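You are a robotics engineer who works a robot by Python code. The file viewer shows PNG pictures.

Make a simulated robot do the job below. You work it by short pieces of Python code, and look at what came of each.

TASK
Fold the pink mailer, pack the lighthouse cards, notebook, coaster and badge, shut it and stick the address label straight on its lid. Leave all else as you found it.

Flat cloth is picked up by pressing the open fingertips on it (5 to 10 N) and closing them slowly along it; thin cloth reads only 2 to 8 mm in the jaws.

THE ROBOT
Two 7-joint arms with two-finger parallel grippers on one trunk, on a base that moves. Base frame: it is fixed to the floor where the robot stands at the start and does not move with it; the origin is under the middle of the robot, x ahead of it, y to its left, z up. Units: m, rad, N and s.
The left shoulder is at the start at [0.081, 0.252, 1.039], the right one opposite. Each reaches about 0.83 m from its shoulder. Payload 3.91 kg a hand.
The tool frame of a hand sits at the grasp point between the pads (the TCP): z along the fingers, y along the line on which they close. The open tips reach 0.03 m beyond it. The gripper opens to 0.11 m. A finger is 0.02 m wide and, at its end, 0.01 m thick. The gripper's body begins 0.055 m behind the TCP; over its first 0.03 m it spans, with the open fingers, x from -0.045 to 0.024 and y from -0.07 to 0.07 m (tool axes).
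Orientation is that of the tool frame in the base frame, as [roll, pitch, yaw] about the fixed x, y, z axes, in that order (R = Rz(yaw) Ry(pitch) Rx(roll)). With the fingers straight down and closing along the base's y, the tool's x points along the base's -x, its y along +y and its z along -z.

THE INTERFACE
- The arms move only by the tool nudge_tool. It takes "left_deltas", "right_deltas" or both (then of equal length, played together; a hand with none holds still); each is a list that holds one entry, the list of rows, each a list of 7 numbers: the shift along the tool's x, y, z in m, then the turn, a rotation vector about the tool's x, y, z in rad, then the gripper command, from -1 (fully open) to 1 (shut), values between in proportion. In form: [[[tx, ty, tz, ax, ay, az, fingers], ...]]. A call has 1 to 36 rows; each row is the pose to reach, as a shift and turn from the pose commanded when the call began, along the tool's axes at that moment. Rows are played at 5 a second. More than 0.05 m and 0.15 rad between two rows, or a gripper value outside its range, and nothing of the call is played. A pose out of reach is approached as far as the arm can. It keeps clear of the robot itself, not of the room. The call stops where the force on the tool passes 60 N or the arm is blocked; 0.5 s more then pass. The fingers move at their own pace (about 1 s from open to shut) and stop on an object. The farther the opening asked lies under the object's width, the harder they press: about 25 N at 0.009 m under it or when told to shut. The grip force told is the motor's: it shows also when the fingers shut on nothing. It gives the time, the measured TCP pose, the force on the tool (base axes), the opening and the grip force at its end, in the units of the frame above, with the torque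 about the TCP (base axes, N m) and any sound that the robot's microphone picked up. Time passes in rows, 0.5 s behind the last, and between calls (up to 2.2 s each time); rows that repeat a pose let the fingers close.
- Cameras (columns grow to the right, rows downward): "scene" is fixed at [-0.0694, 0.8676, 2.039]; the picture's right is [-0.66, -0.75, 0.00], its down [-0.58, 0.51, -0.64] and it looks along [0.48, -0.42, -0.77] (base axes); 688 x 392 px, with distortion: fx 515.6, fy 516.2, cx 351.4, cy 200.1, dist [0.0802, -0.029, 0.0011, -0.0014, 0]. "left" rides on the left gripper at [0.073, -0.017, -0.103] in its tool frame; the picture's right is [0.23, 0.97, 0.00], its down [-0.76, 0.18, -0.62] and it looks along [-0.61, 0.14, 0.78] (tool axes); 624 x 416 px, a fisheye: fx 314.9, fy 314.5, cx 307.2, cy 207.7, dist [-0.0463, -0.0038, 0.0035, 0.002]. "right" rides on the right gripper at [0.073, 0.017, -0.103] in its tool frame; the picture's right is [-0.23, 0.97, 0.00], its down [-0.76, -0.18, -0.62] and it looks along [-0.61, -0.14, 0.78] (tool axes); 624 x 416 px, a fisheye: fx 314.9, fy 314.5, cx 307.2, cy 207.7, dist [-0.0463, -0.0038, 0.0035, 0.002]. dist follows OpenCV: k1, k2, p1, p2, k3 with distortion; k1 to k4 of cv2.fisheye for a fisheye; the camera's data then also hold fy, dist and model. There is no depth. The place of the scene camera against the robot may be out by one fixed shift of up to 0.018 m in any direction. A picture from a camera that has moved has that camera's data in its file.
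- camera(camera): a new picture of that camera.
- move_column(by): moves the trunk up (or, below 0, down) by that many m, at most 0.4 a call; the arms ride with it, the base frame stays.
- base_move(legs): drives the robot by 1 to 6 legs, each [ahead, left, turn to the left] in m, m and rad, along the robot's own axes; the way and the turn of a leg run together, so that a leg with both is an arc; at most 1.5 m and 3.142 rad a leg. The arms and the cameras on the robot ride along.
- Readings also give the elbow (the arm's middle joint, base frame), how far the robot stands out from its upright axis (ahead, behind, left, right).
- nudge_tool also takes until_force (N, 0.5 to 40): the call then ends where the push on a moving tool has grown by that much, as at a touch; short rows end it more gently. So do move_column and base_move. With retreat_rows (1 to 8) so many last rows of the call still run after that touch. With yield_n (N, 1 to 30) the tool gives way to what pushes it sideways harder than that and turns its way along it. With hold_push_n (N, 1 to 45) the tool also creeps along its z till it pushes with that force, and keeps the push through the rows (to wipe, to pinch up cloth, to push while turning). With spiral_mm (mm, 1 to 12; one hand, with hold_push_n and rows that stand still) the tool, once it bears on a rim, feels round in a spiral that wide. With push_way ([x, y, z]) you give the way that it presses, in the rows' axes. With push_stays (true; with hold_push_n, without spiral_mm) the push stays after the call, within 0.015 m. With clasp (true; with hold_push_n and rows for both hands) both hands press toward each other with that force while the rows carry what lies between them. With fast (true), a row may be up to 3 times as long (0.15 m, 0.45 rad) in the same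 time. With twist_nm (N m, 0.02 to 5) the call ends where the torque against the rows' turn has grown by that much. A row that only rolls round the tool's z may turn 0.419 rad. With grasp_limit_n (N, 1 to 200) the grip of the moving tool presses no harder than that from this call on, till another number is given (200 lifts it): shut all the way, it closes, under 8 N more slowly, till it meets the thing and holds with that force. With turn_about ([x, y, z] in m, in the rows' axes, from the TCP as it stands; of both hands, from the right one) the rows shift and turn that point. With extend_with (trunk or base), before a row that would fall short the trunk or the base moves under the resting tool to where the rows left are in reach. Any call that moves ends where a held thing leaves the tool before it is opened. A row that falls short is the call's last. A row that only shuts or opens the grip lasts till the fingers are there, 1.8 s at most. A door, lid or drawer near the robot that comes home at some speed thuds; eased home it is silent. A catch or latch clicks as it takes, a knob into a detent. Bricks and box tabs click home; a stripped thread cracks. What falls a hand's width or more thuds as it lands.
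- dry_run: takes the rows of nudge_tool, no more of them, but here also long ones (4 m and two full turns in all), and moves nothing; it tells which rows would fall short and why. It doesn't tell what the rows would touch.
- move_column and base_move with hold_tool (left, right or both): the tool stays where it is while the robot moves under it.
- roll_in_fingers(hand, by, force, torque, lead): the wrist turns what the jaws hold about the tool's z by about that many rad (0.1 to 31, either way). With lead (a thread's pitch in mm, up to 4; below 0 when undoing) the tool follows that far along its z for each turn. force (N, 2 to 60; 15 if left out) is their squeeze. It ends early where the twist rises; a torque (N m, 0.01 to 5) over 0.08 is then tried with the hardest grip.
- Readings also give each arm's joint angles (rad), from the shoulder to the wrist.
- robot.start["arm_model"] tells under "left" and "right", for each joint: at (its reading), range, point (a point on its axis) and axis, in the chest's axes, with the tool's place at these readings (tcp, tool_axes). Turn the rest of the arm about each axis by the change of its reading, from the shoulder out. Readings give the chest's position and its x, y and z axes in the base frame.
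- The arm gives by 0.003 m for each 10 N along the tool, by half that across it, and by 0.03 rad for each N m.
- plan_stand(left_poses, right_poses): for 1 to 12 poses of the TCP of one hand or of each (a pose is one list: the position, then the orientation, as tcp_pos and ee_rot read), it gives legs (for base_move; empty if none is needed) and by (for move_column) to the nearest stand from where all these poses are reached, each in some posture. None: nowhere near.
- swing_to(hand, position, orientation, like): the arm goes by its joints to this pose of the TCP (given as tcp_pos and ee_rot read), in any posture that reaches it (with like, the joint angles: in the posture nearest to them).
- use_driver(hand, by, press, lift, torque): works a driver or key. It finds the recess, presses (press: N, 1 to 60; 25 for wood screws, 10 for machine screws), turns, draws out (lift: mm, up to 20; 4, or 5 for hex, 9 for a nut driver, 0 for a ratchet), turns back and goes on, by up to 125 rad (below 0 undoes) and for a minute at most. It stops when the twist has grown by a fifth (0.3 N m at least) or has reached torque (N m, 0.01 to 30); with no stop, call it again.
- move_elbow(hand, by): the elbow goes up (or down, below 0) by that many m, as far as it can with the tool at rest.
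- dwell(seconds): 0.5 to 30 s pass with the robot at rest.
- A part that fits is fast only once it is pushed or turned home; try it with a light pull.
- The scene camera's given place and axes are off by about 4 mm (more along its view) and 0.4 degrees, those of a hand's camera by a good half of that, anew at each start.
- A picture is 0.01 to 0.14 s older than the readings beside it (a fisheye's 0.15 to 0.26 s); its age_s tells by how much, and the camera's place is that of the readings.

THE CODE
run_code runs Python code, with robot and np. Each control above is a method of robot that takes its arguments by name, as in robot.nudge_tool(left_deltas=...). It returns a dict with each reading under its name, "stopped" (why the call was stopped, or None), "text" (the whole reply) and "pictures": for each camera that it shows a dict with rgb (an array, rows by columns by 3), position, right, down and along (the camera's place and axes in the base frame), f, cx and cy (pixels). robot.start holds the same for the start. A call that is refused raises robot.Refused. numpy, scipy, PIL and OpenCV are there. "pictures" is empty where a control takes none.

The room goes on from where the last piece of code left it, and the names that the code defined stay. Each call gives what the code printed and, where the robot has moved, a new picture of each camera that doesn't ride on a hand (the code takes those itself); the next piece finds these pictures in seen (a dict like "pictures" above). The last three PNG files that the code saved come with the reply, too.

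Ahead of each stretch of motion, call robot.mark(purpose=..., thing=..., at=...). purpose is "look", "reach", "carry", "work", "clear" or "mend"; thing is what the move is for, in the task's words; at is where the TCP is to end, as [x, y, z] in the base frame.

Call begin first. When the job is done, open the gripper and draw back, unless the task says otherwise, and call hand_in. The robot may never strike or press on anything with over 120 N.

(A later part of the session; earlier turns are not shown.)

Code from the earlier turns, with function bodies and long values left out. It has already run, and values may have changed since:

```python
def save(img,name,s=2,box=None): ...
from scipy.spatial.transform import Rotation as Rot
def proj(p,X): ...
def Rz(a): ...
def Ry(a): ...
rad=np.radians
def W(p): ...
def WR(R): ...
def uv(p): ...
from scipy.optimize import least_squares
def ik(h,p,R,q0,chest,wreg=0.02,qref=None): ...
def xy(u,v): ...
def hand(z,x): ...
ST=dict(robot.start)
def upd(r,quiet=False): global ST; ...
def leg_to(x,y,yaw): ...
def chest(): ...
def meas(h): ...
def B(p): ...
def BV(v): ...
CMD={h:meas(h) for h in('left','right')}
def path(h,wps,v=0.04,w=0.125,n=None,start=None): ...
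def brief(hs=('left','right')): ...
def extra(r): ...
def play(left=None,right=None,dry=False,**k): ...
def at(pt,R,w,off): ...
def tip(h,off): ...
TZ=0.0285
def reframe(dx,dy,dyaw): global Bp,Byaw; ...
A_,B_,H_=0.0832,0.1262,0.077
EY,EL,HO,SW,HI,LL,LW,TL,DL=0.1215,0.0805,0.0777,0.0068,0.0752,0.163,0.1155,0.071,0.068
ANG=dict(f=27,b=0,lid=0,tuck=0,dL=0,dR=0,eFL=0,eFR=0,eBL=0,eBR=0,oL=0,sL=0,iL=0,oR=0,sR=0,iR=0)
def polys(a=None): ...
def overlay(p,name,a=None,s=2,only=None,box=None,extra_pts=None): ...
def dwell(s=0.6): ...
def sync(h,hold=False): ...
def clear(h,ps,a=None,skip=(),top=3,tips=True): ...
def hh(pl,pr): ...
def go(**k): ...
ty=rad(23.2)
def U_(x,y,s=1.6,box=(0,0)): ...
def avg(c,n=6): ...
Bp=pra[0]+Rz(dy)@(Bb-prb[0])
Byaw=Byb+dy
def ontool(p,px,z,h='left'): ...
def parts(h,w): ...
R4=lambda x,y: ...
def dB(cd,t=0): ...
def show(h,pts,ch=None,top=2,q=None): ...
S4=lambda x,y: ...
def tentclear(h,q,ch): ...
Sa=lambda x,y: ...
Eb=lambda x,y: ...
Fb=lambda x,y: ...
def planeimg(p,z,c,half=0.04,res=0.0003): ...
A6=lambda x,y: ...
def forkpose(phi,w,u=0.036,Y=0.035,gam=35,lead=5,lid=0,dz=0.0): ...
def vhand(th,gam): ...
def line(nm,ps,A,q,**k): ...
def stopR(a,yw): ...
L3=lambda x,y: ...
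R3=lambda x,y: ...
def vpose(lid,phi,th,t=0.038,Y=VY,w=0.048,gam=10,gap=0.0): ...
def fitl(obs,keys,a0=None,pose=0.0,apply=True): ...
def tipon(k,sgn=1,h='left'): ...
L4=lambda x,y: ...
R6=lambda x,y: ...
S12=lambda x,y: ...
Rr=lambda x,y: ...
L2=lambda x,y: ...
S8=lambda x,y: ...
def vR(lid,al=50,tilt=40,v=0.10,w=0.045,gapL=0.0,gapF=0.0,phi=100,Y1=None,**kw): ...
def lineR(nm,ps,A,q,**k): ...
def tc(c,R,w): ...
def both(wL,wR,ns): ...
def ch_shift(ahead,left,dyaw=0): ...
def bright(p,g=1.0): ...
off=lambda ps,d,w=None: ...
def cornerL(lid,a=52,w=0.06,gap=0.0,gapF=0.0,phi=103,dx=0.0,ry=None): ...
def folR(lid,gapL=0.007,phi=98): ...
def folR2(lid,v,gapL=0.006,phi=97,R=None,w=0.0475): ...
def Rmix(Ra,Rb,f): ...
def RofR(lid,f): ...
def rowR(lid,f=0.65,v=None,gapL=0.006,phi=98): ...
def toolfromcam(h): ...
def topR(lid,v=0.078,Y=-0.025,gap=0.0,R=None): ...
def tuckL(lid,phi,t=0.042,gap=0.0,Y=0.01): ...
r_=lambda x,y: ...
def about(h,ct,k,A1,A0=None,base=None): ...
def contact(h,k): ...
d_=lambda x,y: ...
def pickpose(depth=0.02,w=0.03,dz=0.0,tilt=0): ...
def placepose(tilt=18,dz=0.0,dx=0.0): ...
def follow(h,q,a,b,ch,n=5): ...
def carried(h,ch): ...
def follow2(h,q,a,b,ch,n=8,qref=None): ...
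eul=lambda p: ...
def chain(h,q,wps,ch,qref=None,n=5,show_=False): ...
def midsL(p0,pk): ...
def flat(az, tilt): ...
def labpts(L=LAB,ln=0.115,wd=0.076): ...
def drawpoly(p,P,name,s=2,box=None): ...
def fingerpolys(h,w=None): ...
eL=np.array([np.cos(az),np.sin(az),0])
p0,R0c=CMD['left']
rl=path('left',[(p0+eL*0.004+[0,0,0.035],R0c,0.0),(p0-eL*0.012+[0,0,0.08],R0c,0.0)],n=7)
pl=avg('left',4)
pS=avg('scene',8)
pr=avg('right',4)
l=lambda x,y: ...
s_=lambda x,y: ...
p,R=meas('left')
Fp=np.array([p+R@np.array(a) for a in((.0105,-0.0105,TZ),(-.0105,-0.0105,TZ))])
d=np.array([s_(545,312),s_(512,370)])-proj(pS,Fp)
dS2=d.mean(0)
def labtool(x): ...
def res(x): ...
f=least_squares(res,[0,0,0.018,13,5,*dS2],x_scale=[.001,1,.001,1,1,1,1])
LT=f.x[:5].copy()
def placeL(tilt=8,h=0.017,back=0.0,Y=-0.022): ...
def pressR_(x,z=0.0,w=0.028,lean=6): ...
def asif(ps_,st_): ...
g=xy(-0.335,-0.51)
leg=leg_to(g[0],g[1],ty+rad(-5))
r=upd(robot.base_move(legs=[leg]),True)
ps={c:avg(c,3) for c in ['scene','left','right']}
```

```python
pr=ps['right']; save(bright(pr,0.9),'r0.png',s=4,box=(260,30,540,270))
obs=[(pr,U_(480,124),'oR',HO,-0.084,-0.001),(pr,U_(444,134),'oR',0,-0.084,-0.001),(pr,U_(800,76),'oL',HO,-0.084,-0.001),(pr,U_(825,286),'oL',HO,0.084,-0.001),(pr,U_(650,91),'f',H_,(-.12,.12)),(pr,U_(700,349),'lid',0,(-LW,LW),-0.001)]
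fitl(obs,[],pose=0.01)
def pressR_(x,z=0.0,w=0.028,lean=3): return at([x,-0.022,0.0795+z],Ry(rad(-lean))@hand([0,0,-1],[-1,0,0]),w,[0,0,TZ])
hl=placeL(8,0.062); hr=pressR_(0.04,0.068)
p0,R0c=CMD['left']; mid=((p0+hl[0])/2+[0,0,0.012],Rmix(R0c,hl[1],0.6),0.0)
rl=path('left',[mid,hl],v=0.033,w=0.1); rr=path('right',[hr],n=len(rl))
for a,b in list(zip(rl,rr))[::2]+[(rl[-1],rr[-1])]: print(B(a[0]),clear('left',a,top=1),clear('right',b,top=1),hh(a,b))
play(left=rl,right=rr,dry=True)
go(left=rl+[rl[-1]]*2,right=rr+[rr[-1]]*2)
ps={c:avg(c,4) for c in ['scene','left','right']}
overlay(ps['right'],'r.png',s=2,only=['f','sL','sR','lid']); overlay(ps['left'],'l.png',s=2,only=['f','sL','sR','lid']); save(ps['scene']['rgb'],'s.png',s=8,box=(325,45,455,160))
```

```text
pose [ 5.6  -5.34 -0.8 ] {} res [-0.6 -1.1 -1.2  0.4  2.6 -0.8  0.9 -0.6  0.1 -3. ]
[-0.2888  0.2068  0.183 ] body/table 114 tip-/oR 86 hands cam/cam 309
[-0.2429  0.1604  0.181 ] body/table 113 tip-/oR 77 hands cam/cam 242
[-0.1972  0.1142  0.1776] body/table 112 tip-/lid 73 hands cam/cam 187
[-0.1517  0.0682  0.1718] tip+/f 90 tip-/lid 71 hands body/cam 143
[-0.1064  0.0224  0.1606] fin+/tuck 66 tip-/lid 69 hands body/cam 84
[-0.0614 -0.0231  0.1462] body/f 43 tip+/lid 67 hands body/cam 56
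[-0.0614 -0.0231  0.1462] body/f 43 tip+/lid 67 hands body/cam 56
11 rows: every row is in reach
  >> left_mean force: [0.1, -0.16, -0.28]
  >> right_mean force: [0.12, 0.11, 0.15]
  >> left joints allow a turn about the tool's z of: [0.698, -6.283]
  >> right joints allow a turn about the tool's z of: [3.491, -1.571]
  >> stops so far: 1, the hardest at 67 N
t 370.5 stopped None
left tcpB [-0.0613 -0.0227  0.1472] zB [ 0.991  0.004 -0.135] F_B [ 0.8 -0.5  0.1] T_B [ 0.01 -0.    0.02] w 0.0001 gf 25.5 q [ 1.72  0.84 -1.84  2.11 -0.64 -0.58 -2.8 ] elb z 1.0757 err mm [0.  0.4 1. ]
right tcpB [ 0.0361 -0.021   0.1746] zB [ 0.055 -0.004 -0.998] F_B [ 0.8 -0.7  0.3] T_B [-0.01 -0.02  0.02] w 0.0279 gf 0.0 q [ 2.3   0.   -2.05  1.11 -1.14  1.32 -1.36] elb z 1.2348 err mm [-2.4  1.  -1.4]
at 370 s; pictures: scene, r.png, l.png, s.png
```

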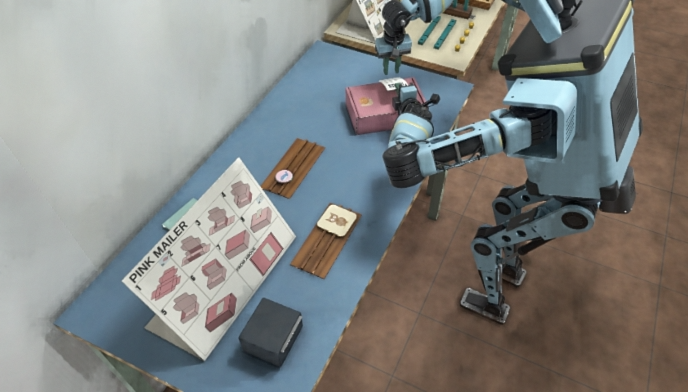

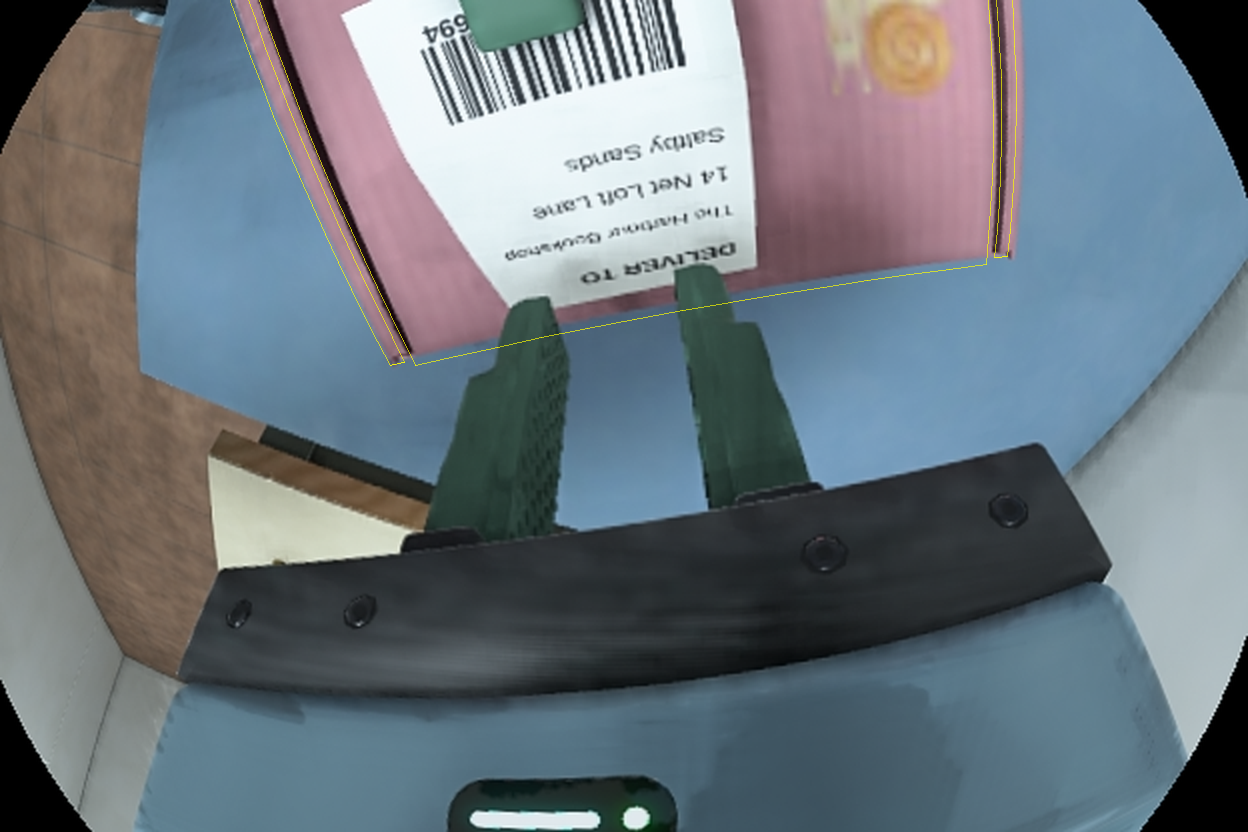

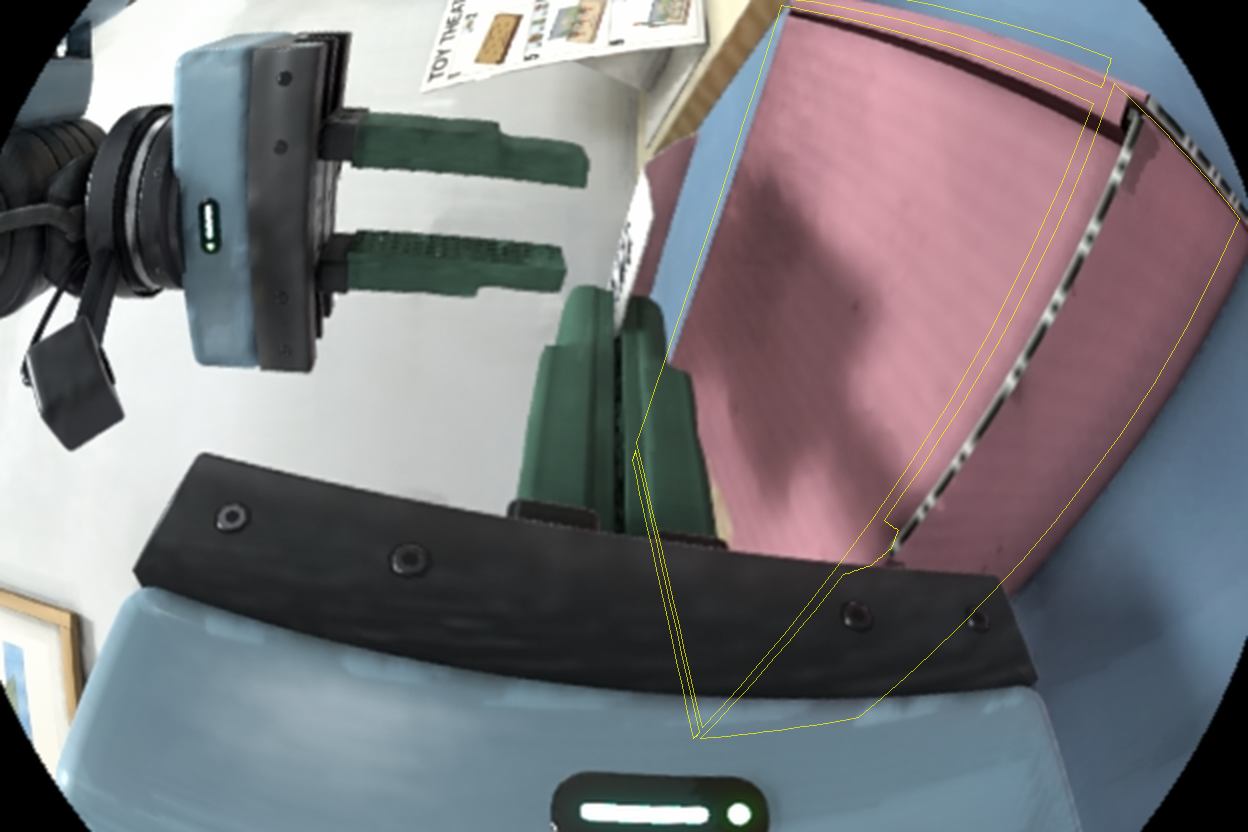

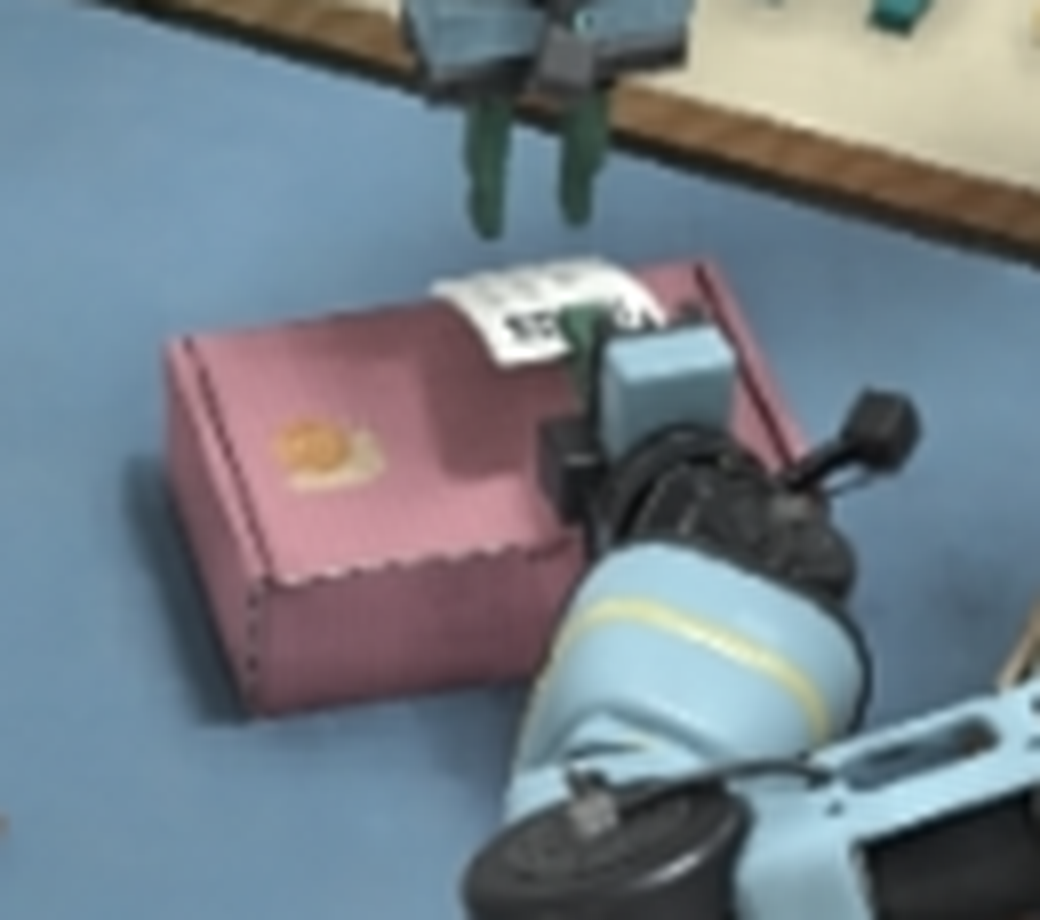

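```python
pl,pr,pS=avg('left',8),avg('right',8),avg('scene',8)
save(pr['rgb'],'r.png',s=3.4,box=(105,0,525,200))
save(bright(pl,0.9),'l.png',s=3.6,box=(290,0,624,300))
```

```text
at 370 s; pictures: r.png, l.png
```

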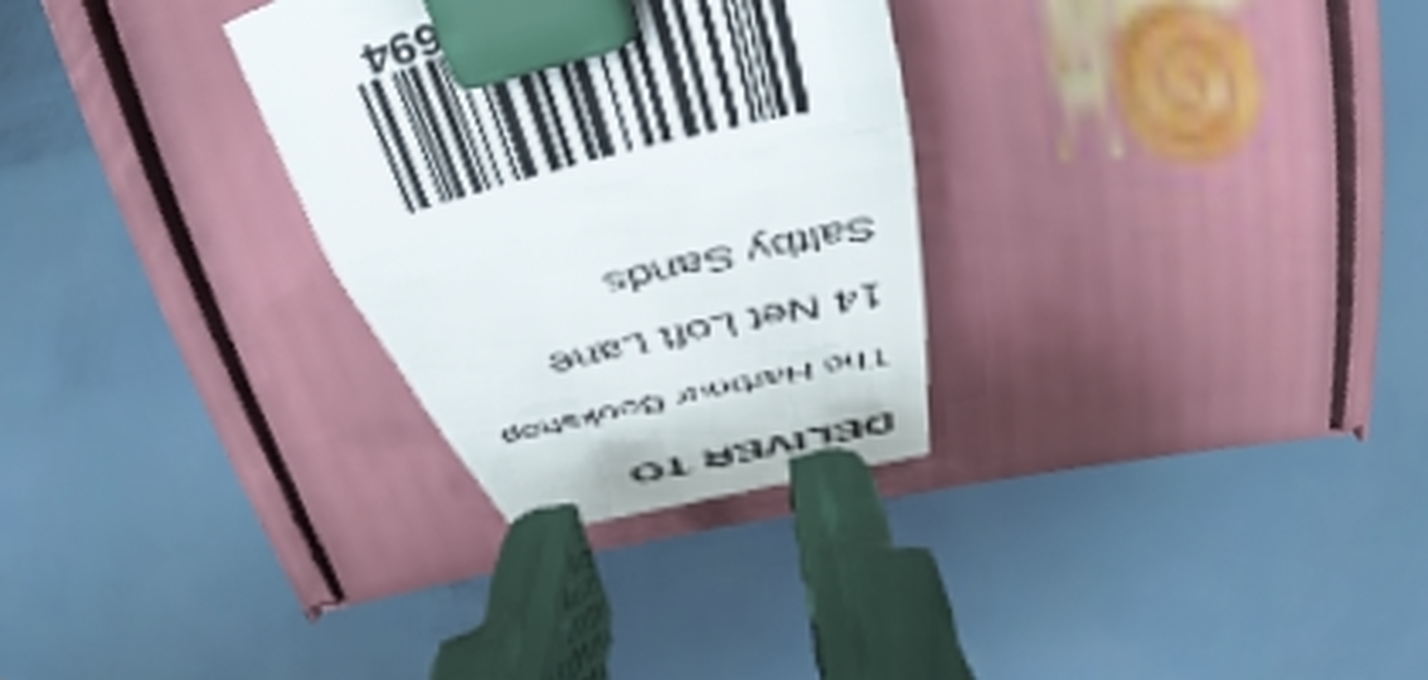

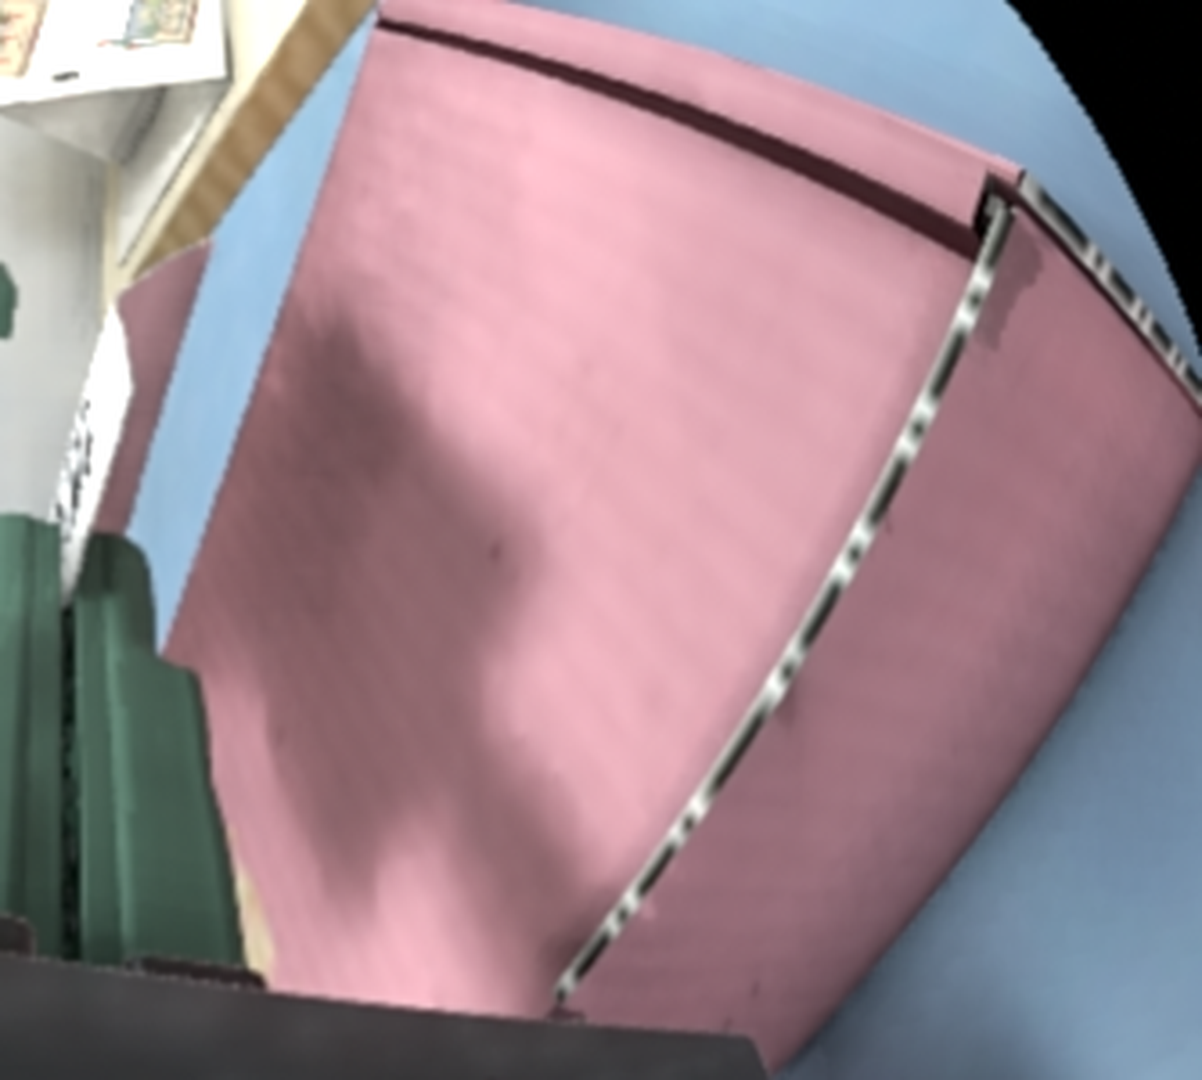

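```python
r_=lambda x,y:np.array(U_(x,y,3.4,(105,0))); l=lambda x,y:np.array(U_(x,y,3.6,(290,0)))
AA=(-.084,.084)
obsR=[(pr,r_(311,620),'oR',HO,0.084,-0.001),(pr,r_(1364,440),'oL',HO,0.084,-0.001),(pr,r_(45,5),'oR',HO,AA,-0.001),(pr,r_(170,330),'oR',HO,AA,-0.001),(pr,r_(1381,10),'oL',HO,AA,-0.001),(pr,r_(1383,200),'oL',HO,AA,-0.001),
(pr,r_(470,578),'lid',0,(-LW,LW)),(pr,r_(700,530),'lid',0,(-LW,LW)),(pr,r_(1000,477),'lid',0,(-LW,LW)),(pr,r_(1250,440),'lid',0,(-LW,LW))]
obsL=[(pl,l(1022,170),'oR',HO,-0.084,-0.001),(pl,l(700,52),'oR',HO,AA,-0.001),(pl,l(920,420),'f',H_,(-.12,.12)),(pl,l(780,685),'f',H_,(-.12,.12)),(pl,l(565,990),'f',H_,-0.0105),(pl,l(330,175),'lid',0,(-LW,LW),-0.001),(pl,l(175,625),'lid',0,(-LW,LW),-0.001),
(pl,l(1100,640),'f',0,(-.12,.12),-0.001),(pl,l(800,1050),'f',0,(-.12,.12),-0.001),(pl,l(965,258),'lid',(0,LL),-LW,-0.001),(pl,l(700,133),'lid',(0,LL),-LW,-0.001)]
print('R only'); fitl(obsR,[],pose=0.01,apply=False); print('L only'); fitl(obsL,['lid'],pose=0.01,apply=False)
fitl(obsR+obsL,['lid'],pose=0.01)
# label: chain of 3 strips in the box frame
def chainB(x):
    X,Y,Z,yw,rl_,a0,a1,a2,Ln,Wd=x; pts=[np.zeros(3)]
    for a in(a0,a1,a2): pts.append(pts[-1]+Ln/3*np.array([np.cos(rad(a)),0,-np.sin(rad(a))]))
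    Q=Rz(rad(yw))@Rot.from_euler('x',rl_,degrees=True).as_matrix()
    return np.array([[Q@(c+[0,sg*Wd/2,0])+[X,Y,Z] for sg in(-1,1)] for c in pts])
def dline(p,px,P):
    Q=np.vstack([np.linspace(P[i],P[i+1],80) for i in range(len(P)-1)]); q=proj(p,Bp+Q@Rz(Byaw).T)-px
    i=min(max(int(np.argmin((q**2).sum(1))),2),len(q)-3); t=q[i+2]-q[i-2]; t/=np.linalg.norm(t); return q[i,0]*t[1]-q[i,1]*t[0]
def res(x):
    C=chainB(x); pj=lambda p,c:proj(p,W(c))[0]
    out=list(pj(pr,C[0,0])-r_(221,25))+list(pj(pr,C[3,1])-r_(930,456))+list((pj(pr,C[1,0])-r_(330,268))*0.3)
    out+=[dline(pr,r_(*q),C[:,0]) for q in((275,148),(330,268),(420,400),(505,520))]+[dline(pr,r_(*q),C[:,1]) for q in((890,5),(910,130),(925,300))]+[dline(pr,r_(*q),C[3]) for q in((590,524),(780,486))]+[dline(pr,r_(270,2),C[0])]
    out+=list(pj(pl,C[0,0])-l(133,385))+list(pj(pl,C[3,0])-l(212,240))+list((pj(pl,C[1,0])-l(116,300))*0.5)+[dline(pl,l(130,530),C[3]),dline(pl,l(66,600),C[0])]
    return np.r_[out,(x[8]-0.1148)*500,(x[9]-0.0748)*500]
f=least_squares(res,[-0.05,-0.022,0.146,0,0,8,20,30,0.1148,0.0748],x_scale=[.001,.001,.001,1,1,1,1,1,.001,.001]); print(f.x.round(4)); print(f.fun.round(1)); XL_=f.x.copy(); print(chainB(XL_).round(4))
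print('L tip',tip('left',[0,0,TZ]),'z',BV(meas('left')[1][:,2]),'x',BV(meas('left')[1][:,0]))
drawpoly(pr,[np.array([W(c) for c in list(chainB(XL_)[:,0])+list(chainB(XL_)[::-1,1])])]+[np.array([W(c) for c in polys()[k]]) for k in('lid','sL','sR')],'r.png',s=3.4,box=(105,0,525,200))
```

```text
R only
pose [-4.09  2.48 -0.22] {} res [-0.4 -0.9  0.9 -1.5 -0.1  0.4 -0.9 -0.   0.  -0.3 -0.7 -1.5]
L only
pose [-7.18  4.13 -0.13] {'lid': 93.2} res [ 0.7 -1.6 -1.8 -1.7 -2.  -3.5  2.8 -2.9 -1.8  3.7  1.8 -0.3  0.4]
pose [-5.81  3.25 -0.71] {'lid': 94.1} res [-1.8 -3.6  1.  -2.2  1.7  1.2  0.1  0.5  2.8  2.1  1.  -0.5  0.5 -1.7 -2.8 -2.5 -3.5 -4.5  0.7 -3.2 -2.5  2.9 -0.1 -0.7  1.1]
[-0.045  -0.0267  0.1445  1.6413 -0.109   5.4827 22.2115 32.1756  0.116   0.0753]
[ 2.2 -2.2 -0.1 -0.2  0.5 -0.   2.3  1.6 -0.1  1.5 -0.7  0.2  0.6 -0.   0.7  0.9 -0.6 -4.7  0.6 -3.3 -1.8 -2.7 -1.3  0.1  0.6  0.2]
[[[-0.0439 -0.0643  0.1446]
  [-0.046   0.0109  0.1445]]

 [[-0.0054 -0.0633  0.1409]
  [-0.0076  0.012   0.1408]]

 [[ 0.0303 -0.0623  0.1263]
  [ 0.0282  0.013   0.1262]]

 [[ 0.063  -0.0614  0.1057]
  [ 0.0609  0.0139  0.1056]]]
L tip [-0.0269 -0.0262  0.1434] z [ 0.9907  0.0167 -0.1348] x [ 0.0177 -0.9998  0.006 ]
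at 370 s; pictures: r.png
```

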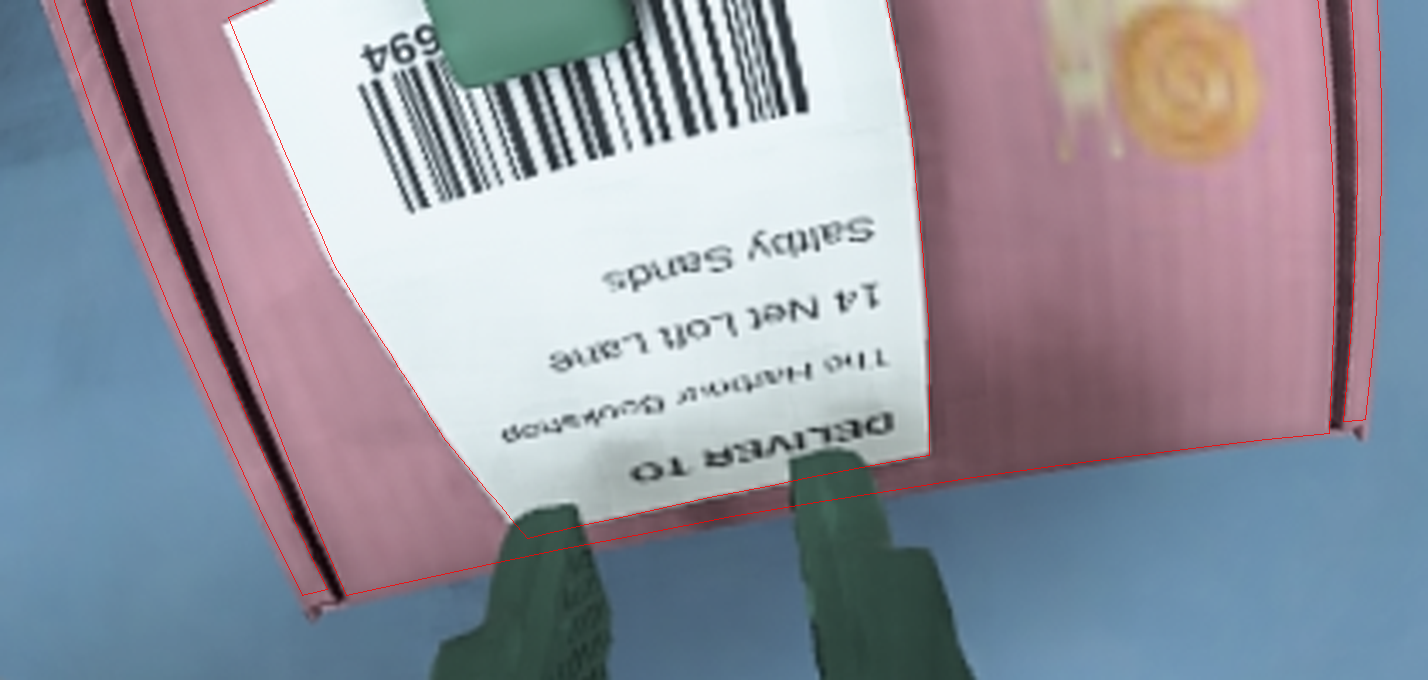

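```python
Cw=np.array([W(c) for c in chainB(XL_).reshape(-1,3)])
reframe(0.0005,0,0.5); ANG['lid']=92.2
far=B(Cw[6:8].mean(0)); print('far edge',far,'yaw',np.degrees(np.arctan2(*(B(Cw[6:8].mean(0))-B(Cw[0:2].mean(0)))[1::-1])))
lidz=lambda X:0.0802-(0.083-X)*0.037
pm,Rm_=meas('left'); pc_,Rc_=CMD['left']; Q=Rz(rad(-1.2))
def Lp(d,fr=1.0):   # far edge to its place, then shifted by d
    Qf=Rz(rad(-1.2*fr)); return (W(np.array([0.0575,-0.022,lidz(0.0575)])+d)+Qf@(pc_-W(far)),Qf@Rc_,0.0)
rl=[(pc_*0.6+0.4*Lp([0,0,0.012])[0],Lp([0,0,0],0.5)[1],0.0),Lp([0,0,0.012]),Lp([0,0,0.007]),Lp([0,0,0.003]),Lp([0,0,0]),Lp([-0.002,0,-0.005]),Lp([-0.004,0,-0.011]),Lp([-0.0058,0,-0.017]),Lp([-0.0068,0,-0.0215])]
def pressR_(x,z=0.0,w=0.028,lean=3): return at([x,-0.022,lidz(x)+z],Ry(rad(-lean))@hand([0,0,-1],[-1,0,0]),w,[0,0,TZ])
sync('right')
rr=[pressR_(0.04,z) for z in(0.064,0.058,0.052,0.047,0.042,0.036,0.029,0.022,0.016)]
for a,b in zip(rl,rr): print(B(a[0]+a[1][:,2]*TZ),clear('left',a,top=2),hh(a,b))
go(left=rl+[rl[-1]],right=rr+[rr[-1]])
pl,pr,pS=avg('left',4),avg('right',4),avg('scene',4)
tgt=np.array([W([x,y,lidz(x)]) for x,y in((-.0575,-.0595),(-.0575,.0155),(.0575,.0155),(.0575,-.0595))])
drawpoly(pr,[tgt],'r.png',s=2); drawpoly(pl,[tgt],'l.png',s=2); drawpoly(pS,[tgt],'s.png',s=8,box=(325,45,455,160))
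```

```text
far edge [ 0.0613 -0.0243  0.1056] yaw 1.1016578707195988
[-0.0292 -0.0248  0.1364] body/f 38 body/lid 41 hands body/cam 54
[-0.0315 -0.0223  0.1278] body/f 38 fin+/f 39 hands body/cam 57
[-0.0315 -0.0223  0.1228] fin+/f 34 fin+/lid 35 hands body/cam 56
[-0.0315 -0.0223  0.1188] fin+/f 30 fin+/lid 31 hands body/cam 56
[-0.0315 -0.0223  0.1158] fin+/f 27 fin+/lid 28 hands body/cam 54
[-0.0335 -0.0223  0.1108] fin+/f 22 fin+/lid 23 hands body/cam 55
[-0.0355 -0.0223  0.1048] fin+/f 16 fin+/lid 17 hands body/cam 56
[-0.0373 -0.0223  0.0988] fin+/f 10 fin+/lid 11 hands body/cam 57
[-0.0383 -0.0223  0.0943] fin+/f 5 fin+/lid 7 hands body/cam 56
  >> left joints allow a turn about the tool's z of: [0.698, -6.283]
  >> right joints allow a turn about the tool's z of: [3.665, -1.571]
  >> stops so far: 1, the hardest at 67 N
t 372.9 stopped None
left tcpB [-0.0681 -0.0208  0.0993] zB [ 0.991 -0.013 -0.136] F_B [ 0.9 -0.1 -0.7] T_B [0.02 0.   0.01] w 0.0001 gf 24.9 q [ 1.63  0.85 -1.86  2.02 -0.9  -0.54 -2.62] elb z 1.0515 err mm [-1.6  1.   1. ]
right tcpB [ 0.0381 -0.0218  0.1238] zB [ 0.056  0.004 -0.998] F_B [0.2 0.1 0.8] T_B [-0.01  0.    0.01] w 0.0279 gf 0.0 q [ 2.22 -0.02 -2.08  1.1  -1.19  1.24 -1.33] elb z 1.2049 err mm [-0.4  0.2  0.7]
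at 373 s; pictures: scene, r.png, l.png, s.png
```

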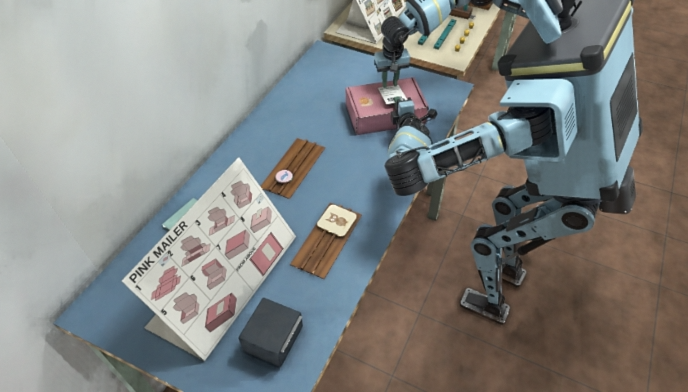

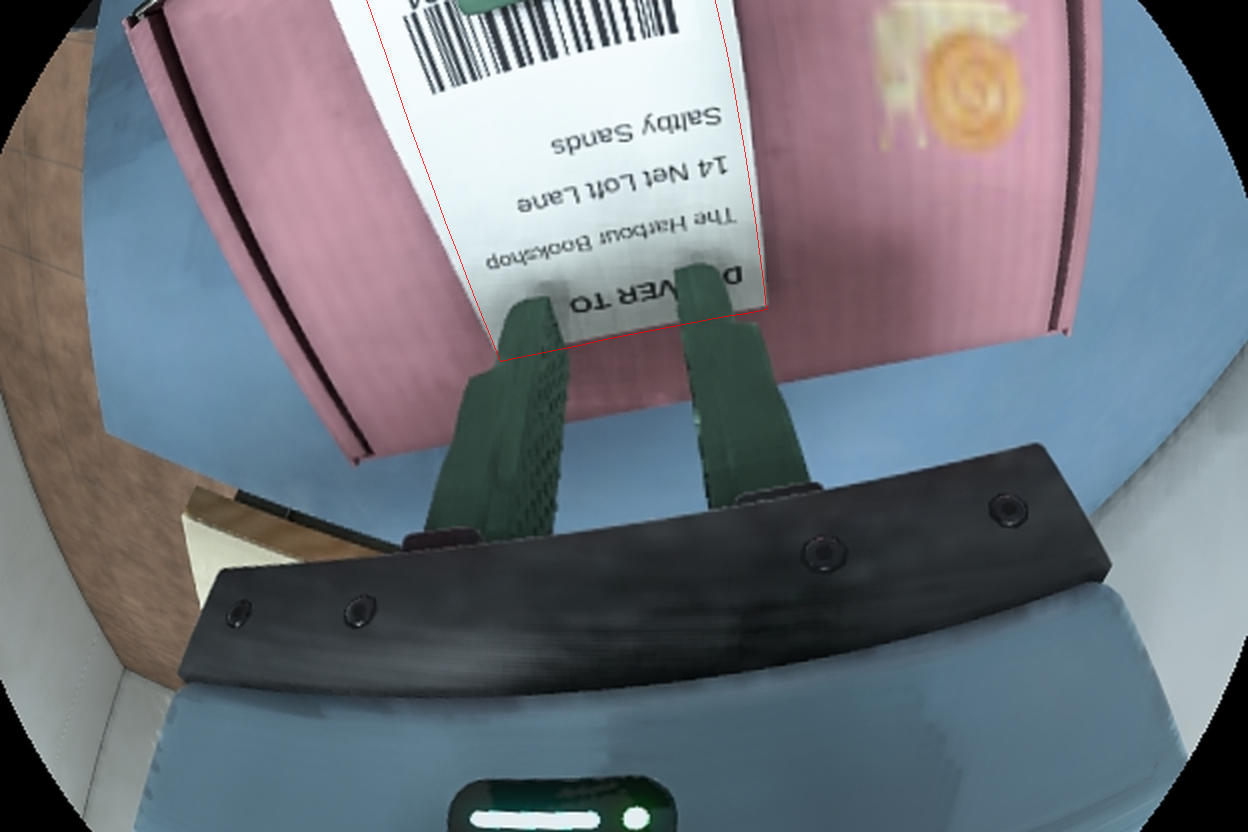

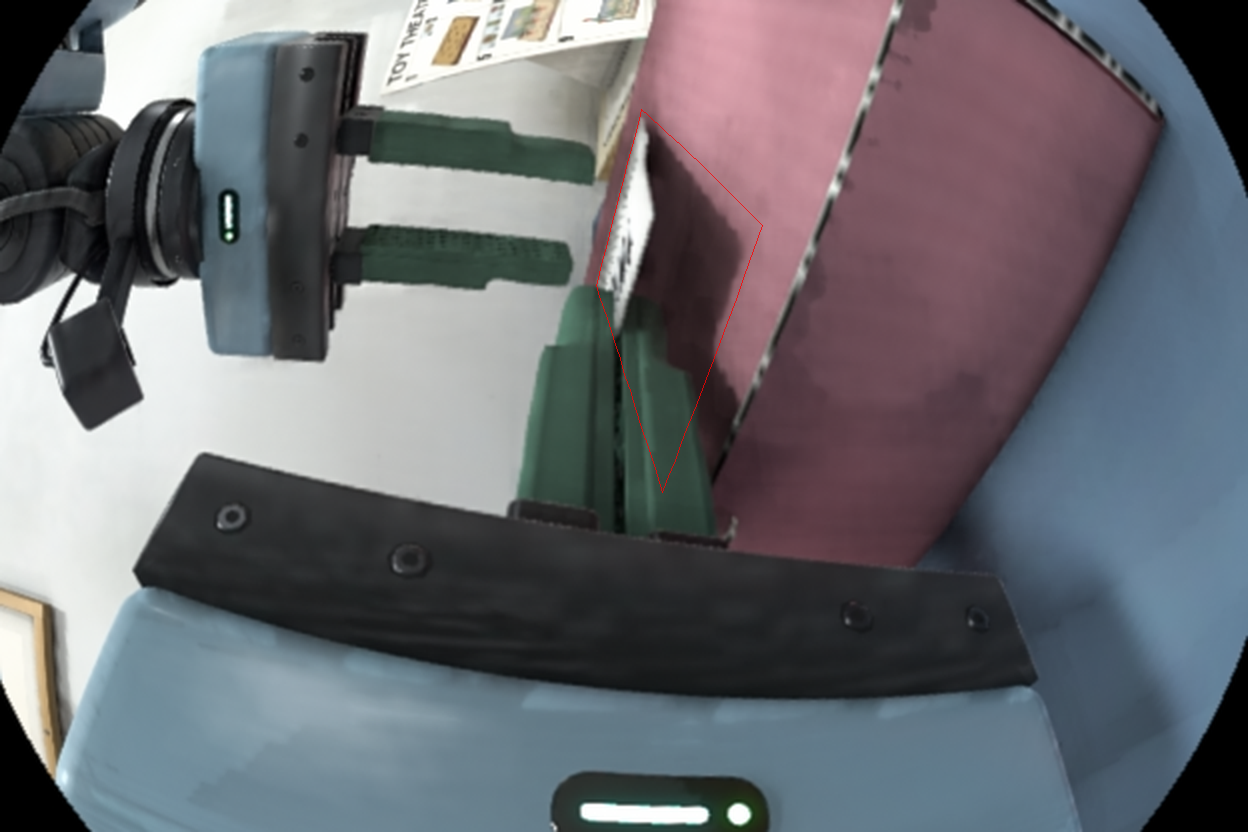

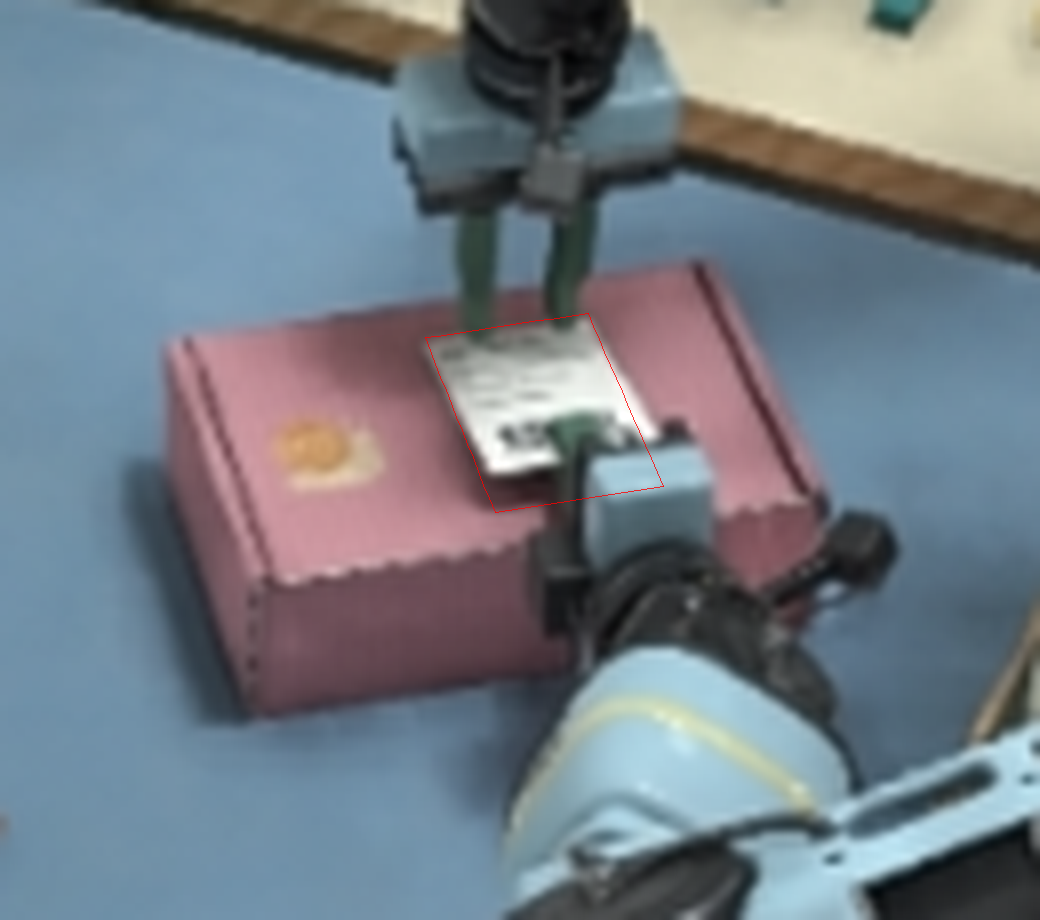

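```python
robot.mark(purpose='work',thing='address label',at=list(map(float,pressR_(0.04)[0])))
rr=[pressR_(0.04,z) for z in(0.011,0.006,0.003,0.0,-0.002,-0.004,-0.006)]
r=go(right=rr,until_force=7)
dwell(0.6); print(tip('right',[0,0,TZ]),lidz(0.04))
pl0=avg('left',3); save(bright(pl0,0.9),'l0.png',s=5,box=(250,20,430,200))
zR=tip('right',[0,0,TZ])[2]-lidz(0.04); print('z at press',zR)
rr=[pressR_(0.04,0.005),pressR_(0.034,0.016),pressR_(0.018,0.022),pressR_(0.004,0.023)]
go(right=rr+[rr[-1]])
pl,pr=avg('left',3),avg('right',3)
save(bright(pl,0.9),'l.png',s=5,box=(250,20,430,200)); drawpoly(pr,[tgt],'r.png',s=2)
```

```text
>> right joints allow a turn about the tool's z of: [4.538, -1.571]
  >> stops so far: 1, the hardest at 67 N
  >> stopped in row 7 (right hand): the force on the tool changed by as much as was asked; the commanded pose now lies on the row's line, as far along as the tool got
t 374.8 stopped stopped in row 7 (right hand): the force on the tool changed by as much as was asked; the commanded pose now lies on the row's line, as far along as the tool got
right tcpB [ 0.0369 -0.0225  0.11  ] zB [ 0.056  0.004 -0.998] F_B [-0.3 -0.1  1. ] T_B [-0.04 -0.02  0.  ] w 0.0279 gf 0.1 q [ 2.19 -0.02 -2.09  1.1  -1.21  1.22 -1.32] elb z 1.1947 err mm [0. 0. 0.]
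  >> left_mean force: [0.23, -0.83, -0.52]
  >> right_mean force: [-0.25, 0.2, 0.59]
  >> stops so far: 1, the hardest at 67 N
left F_B [ 0.59 -0.63 -0.52] T_B [ 0.032 -0.017 -0.01 ]
right F_B [-0.31  0.06  0.59] T_B [ 0.005 -0.031  0.01 ]
[ 0.0386 -0.0223  0.0816] 0.078609
z at press 0.003037730699371341
  >> right joints allow a turn about the tool's z of: [2.967, -1.745]
  >> stops so far: 1, the hardest at 67 N
t 376.6 stopped None
right tcpB [ 0.0035 -0.0207  0.1259] zB [ 0.049  0.005 -0.999] F_B [-0.1  0.2  0.6] T_B [-0.    0.01  0.04] w 0.0279 gf 0.0 q [ 2.24 -0.05 -2.06  1.16 -1.2   1.23 -1.24] elb z 1.2122 err mm [ 1.   1.3 -2.8]
at 377 s; pictures: scene, l0.png, l.png, r.png
```

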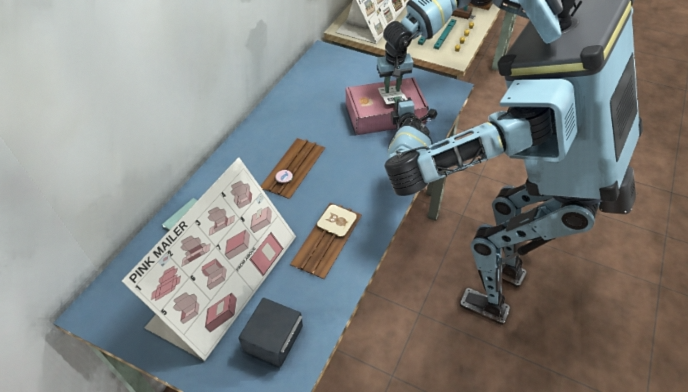

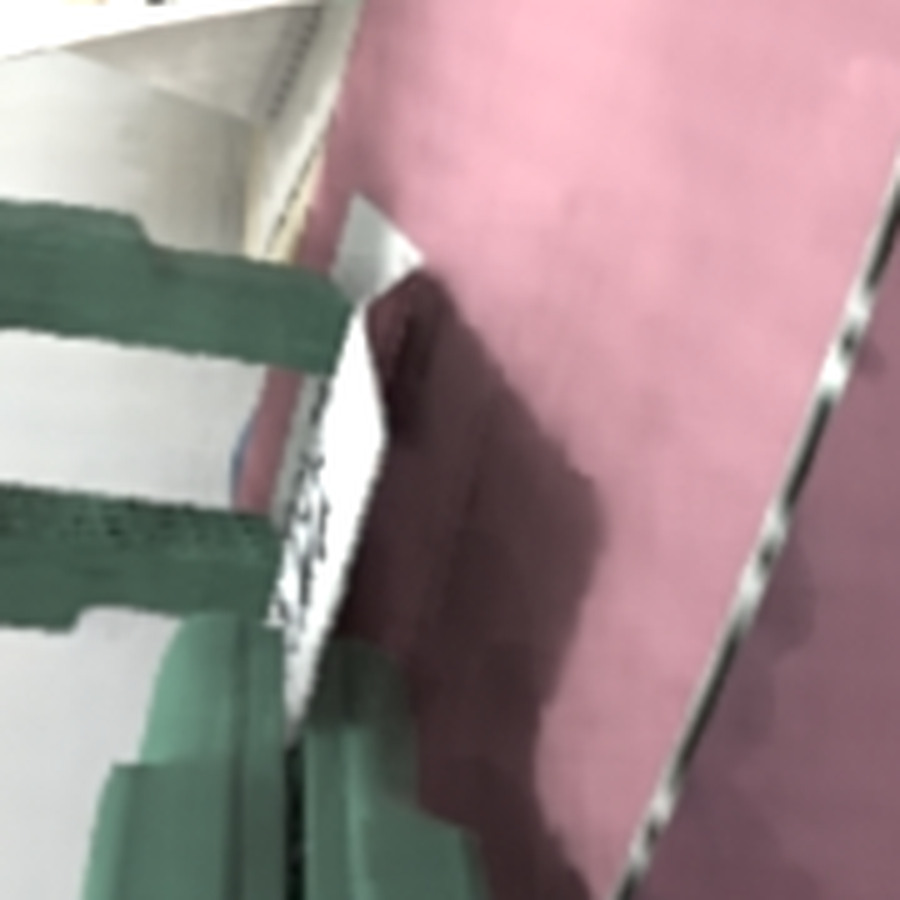

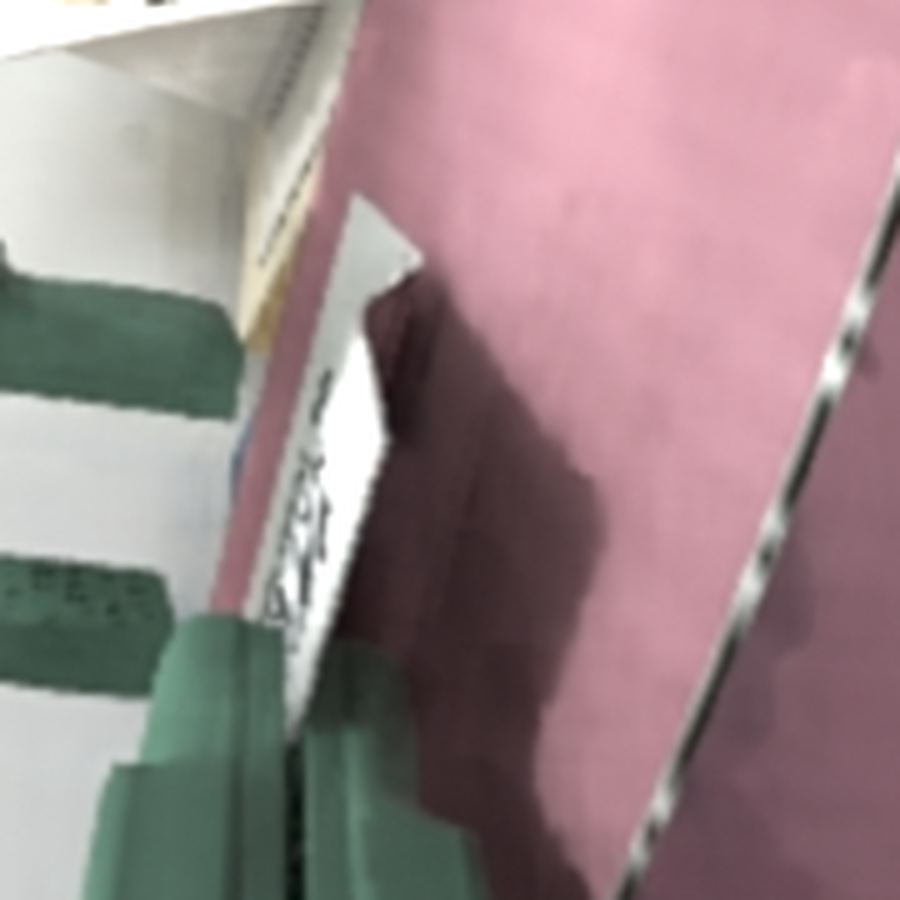

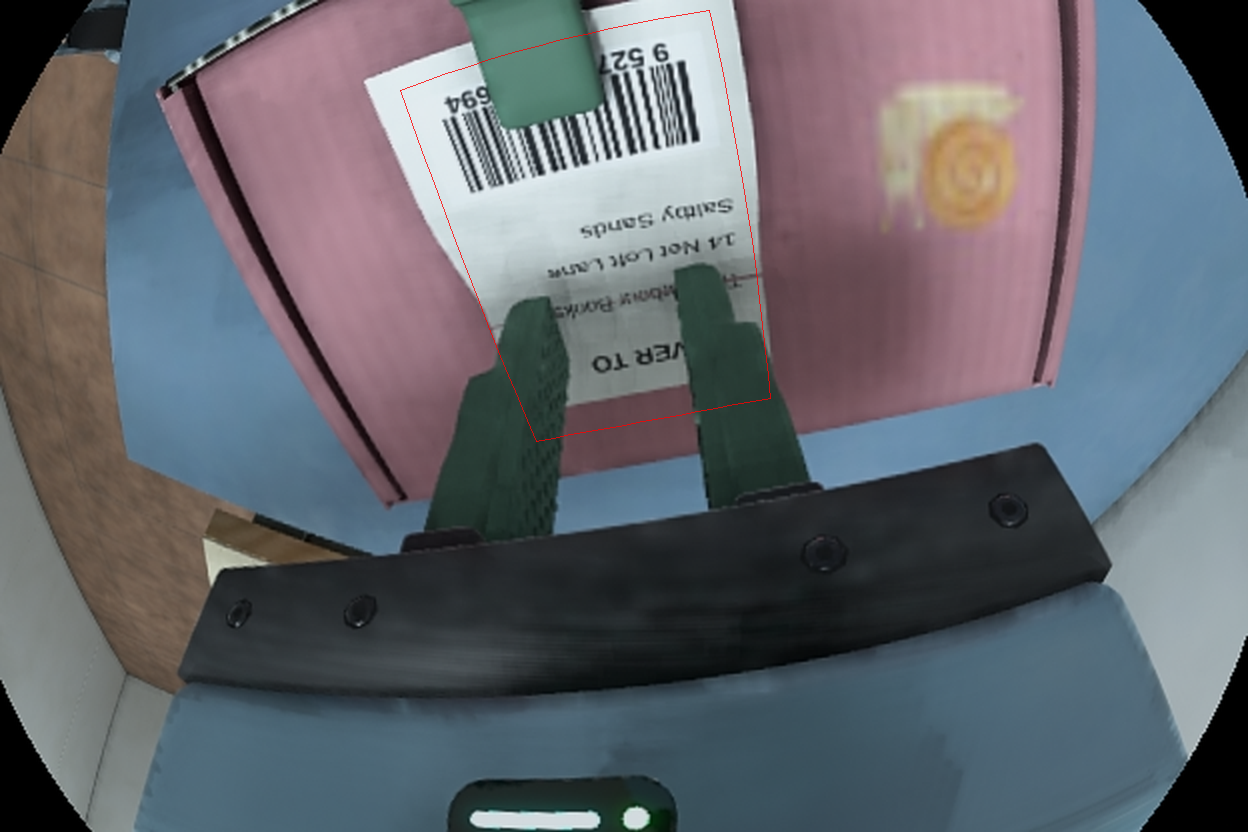

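```python
p0,R0c=CMD['left']; zL=R0c[:,2]
rl=[(p0+[0,0,0.001],R0c,0.008),(p0+[0,0,0.0015],R0c,0.008)]
rl+=path('left',[(p0+[0,0,0.002]-zL*0.025,R0c,0.009),(p0+[0,0,0.012]-zL*0.09+Rz(Byaw)@np.array([0,0.02,0]),R0c,0.03)],n=6,start=rl[-1])
robot.mark(purpose='clear',thing='address label',at=list(map(float,rl[-1][0])))
go(left=rl)
pr=avg('right',3); drawpoly(pr,[tgt],'r0.png',s=1.6); pl=avg('left',3); save(bright(pl,0.9),'l0.png',s=3,box=(200,0,500,260))
sync('right')
```

```text
>> left joints allow a turn about the tool's z of: [0.698, -6.283]
  >> stops so far: 1, the hardest at 67 N
t 378.7 stopped None
left tcpB [-0.1558 -0.0005  0.1227] zB [ 0.99  -0.011 -0.14 ] F_B [ 0.4  0.3 -0.1] T_B [-0.02 -0.    0.01] w 0.0298 gf 0.1 q [ 1.59  1.16 -1.82  2.22 -1.09 -0.44 -2.5 ] elb z 1.0812 err mm [-0.2 -0.3 -0.1]
at 379 s; pictures: scene, r0.png, l0.png
```

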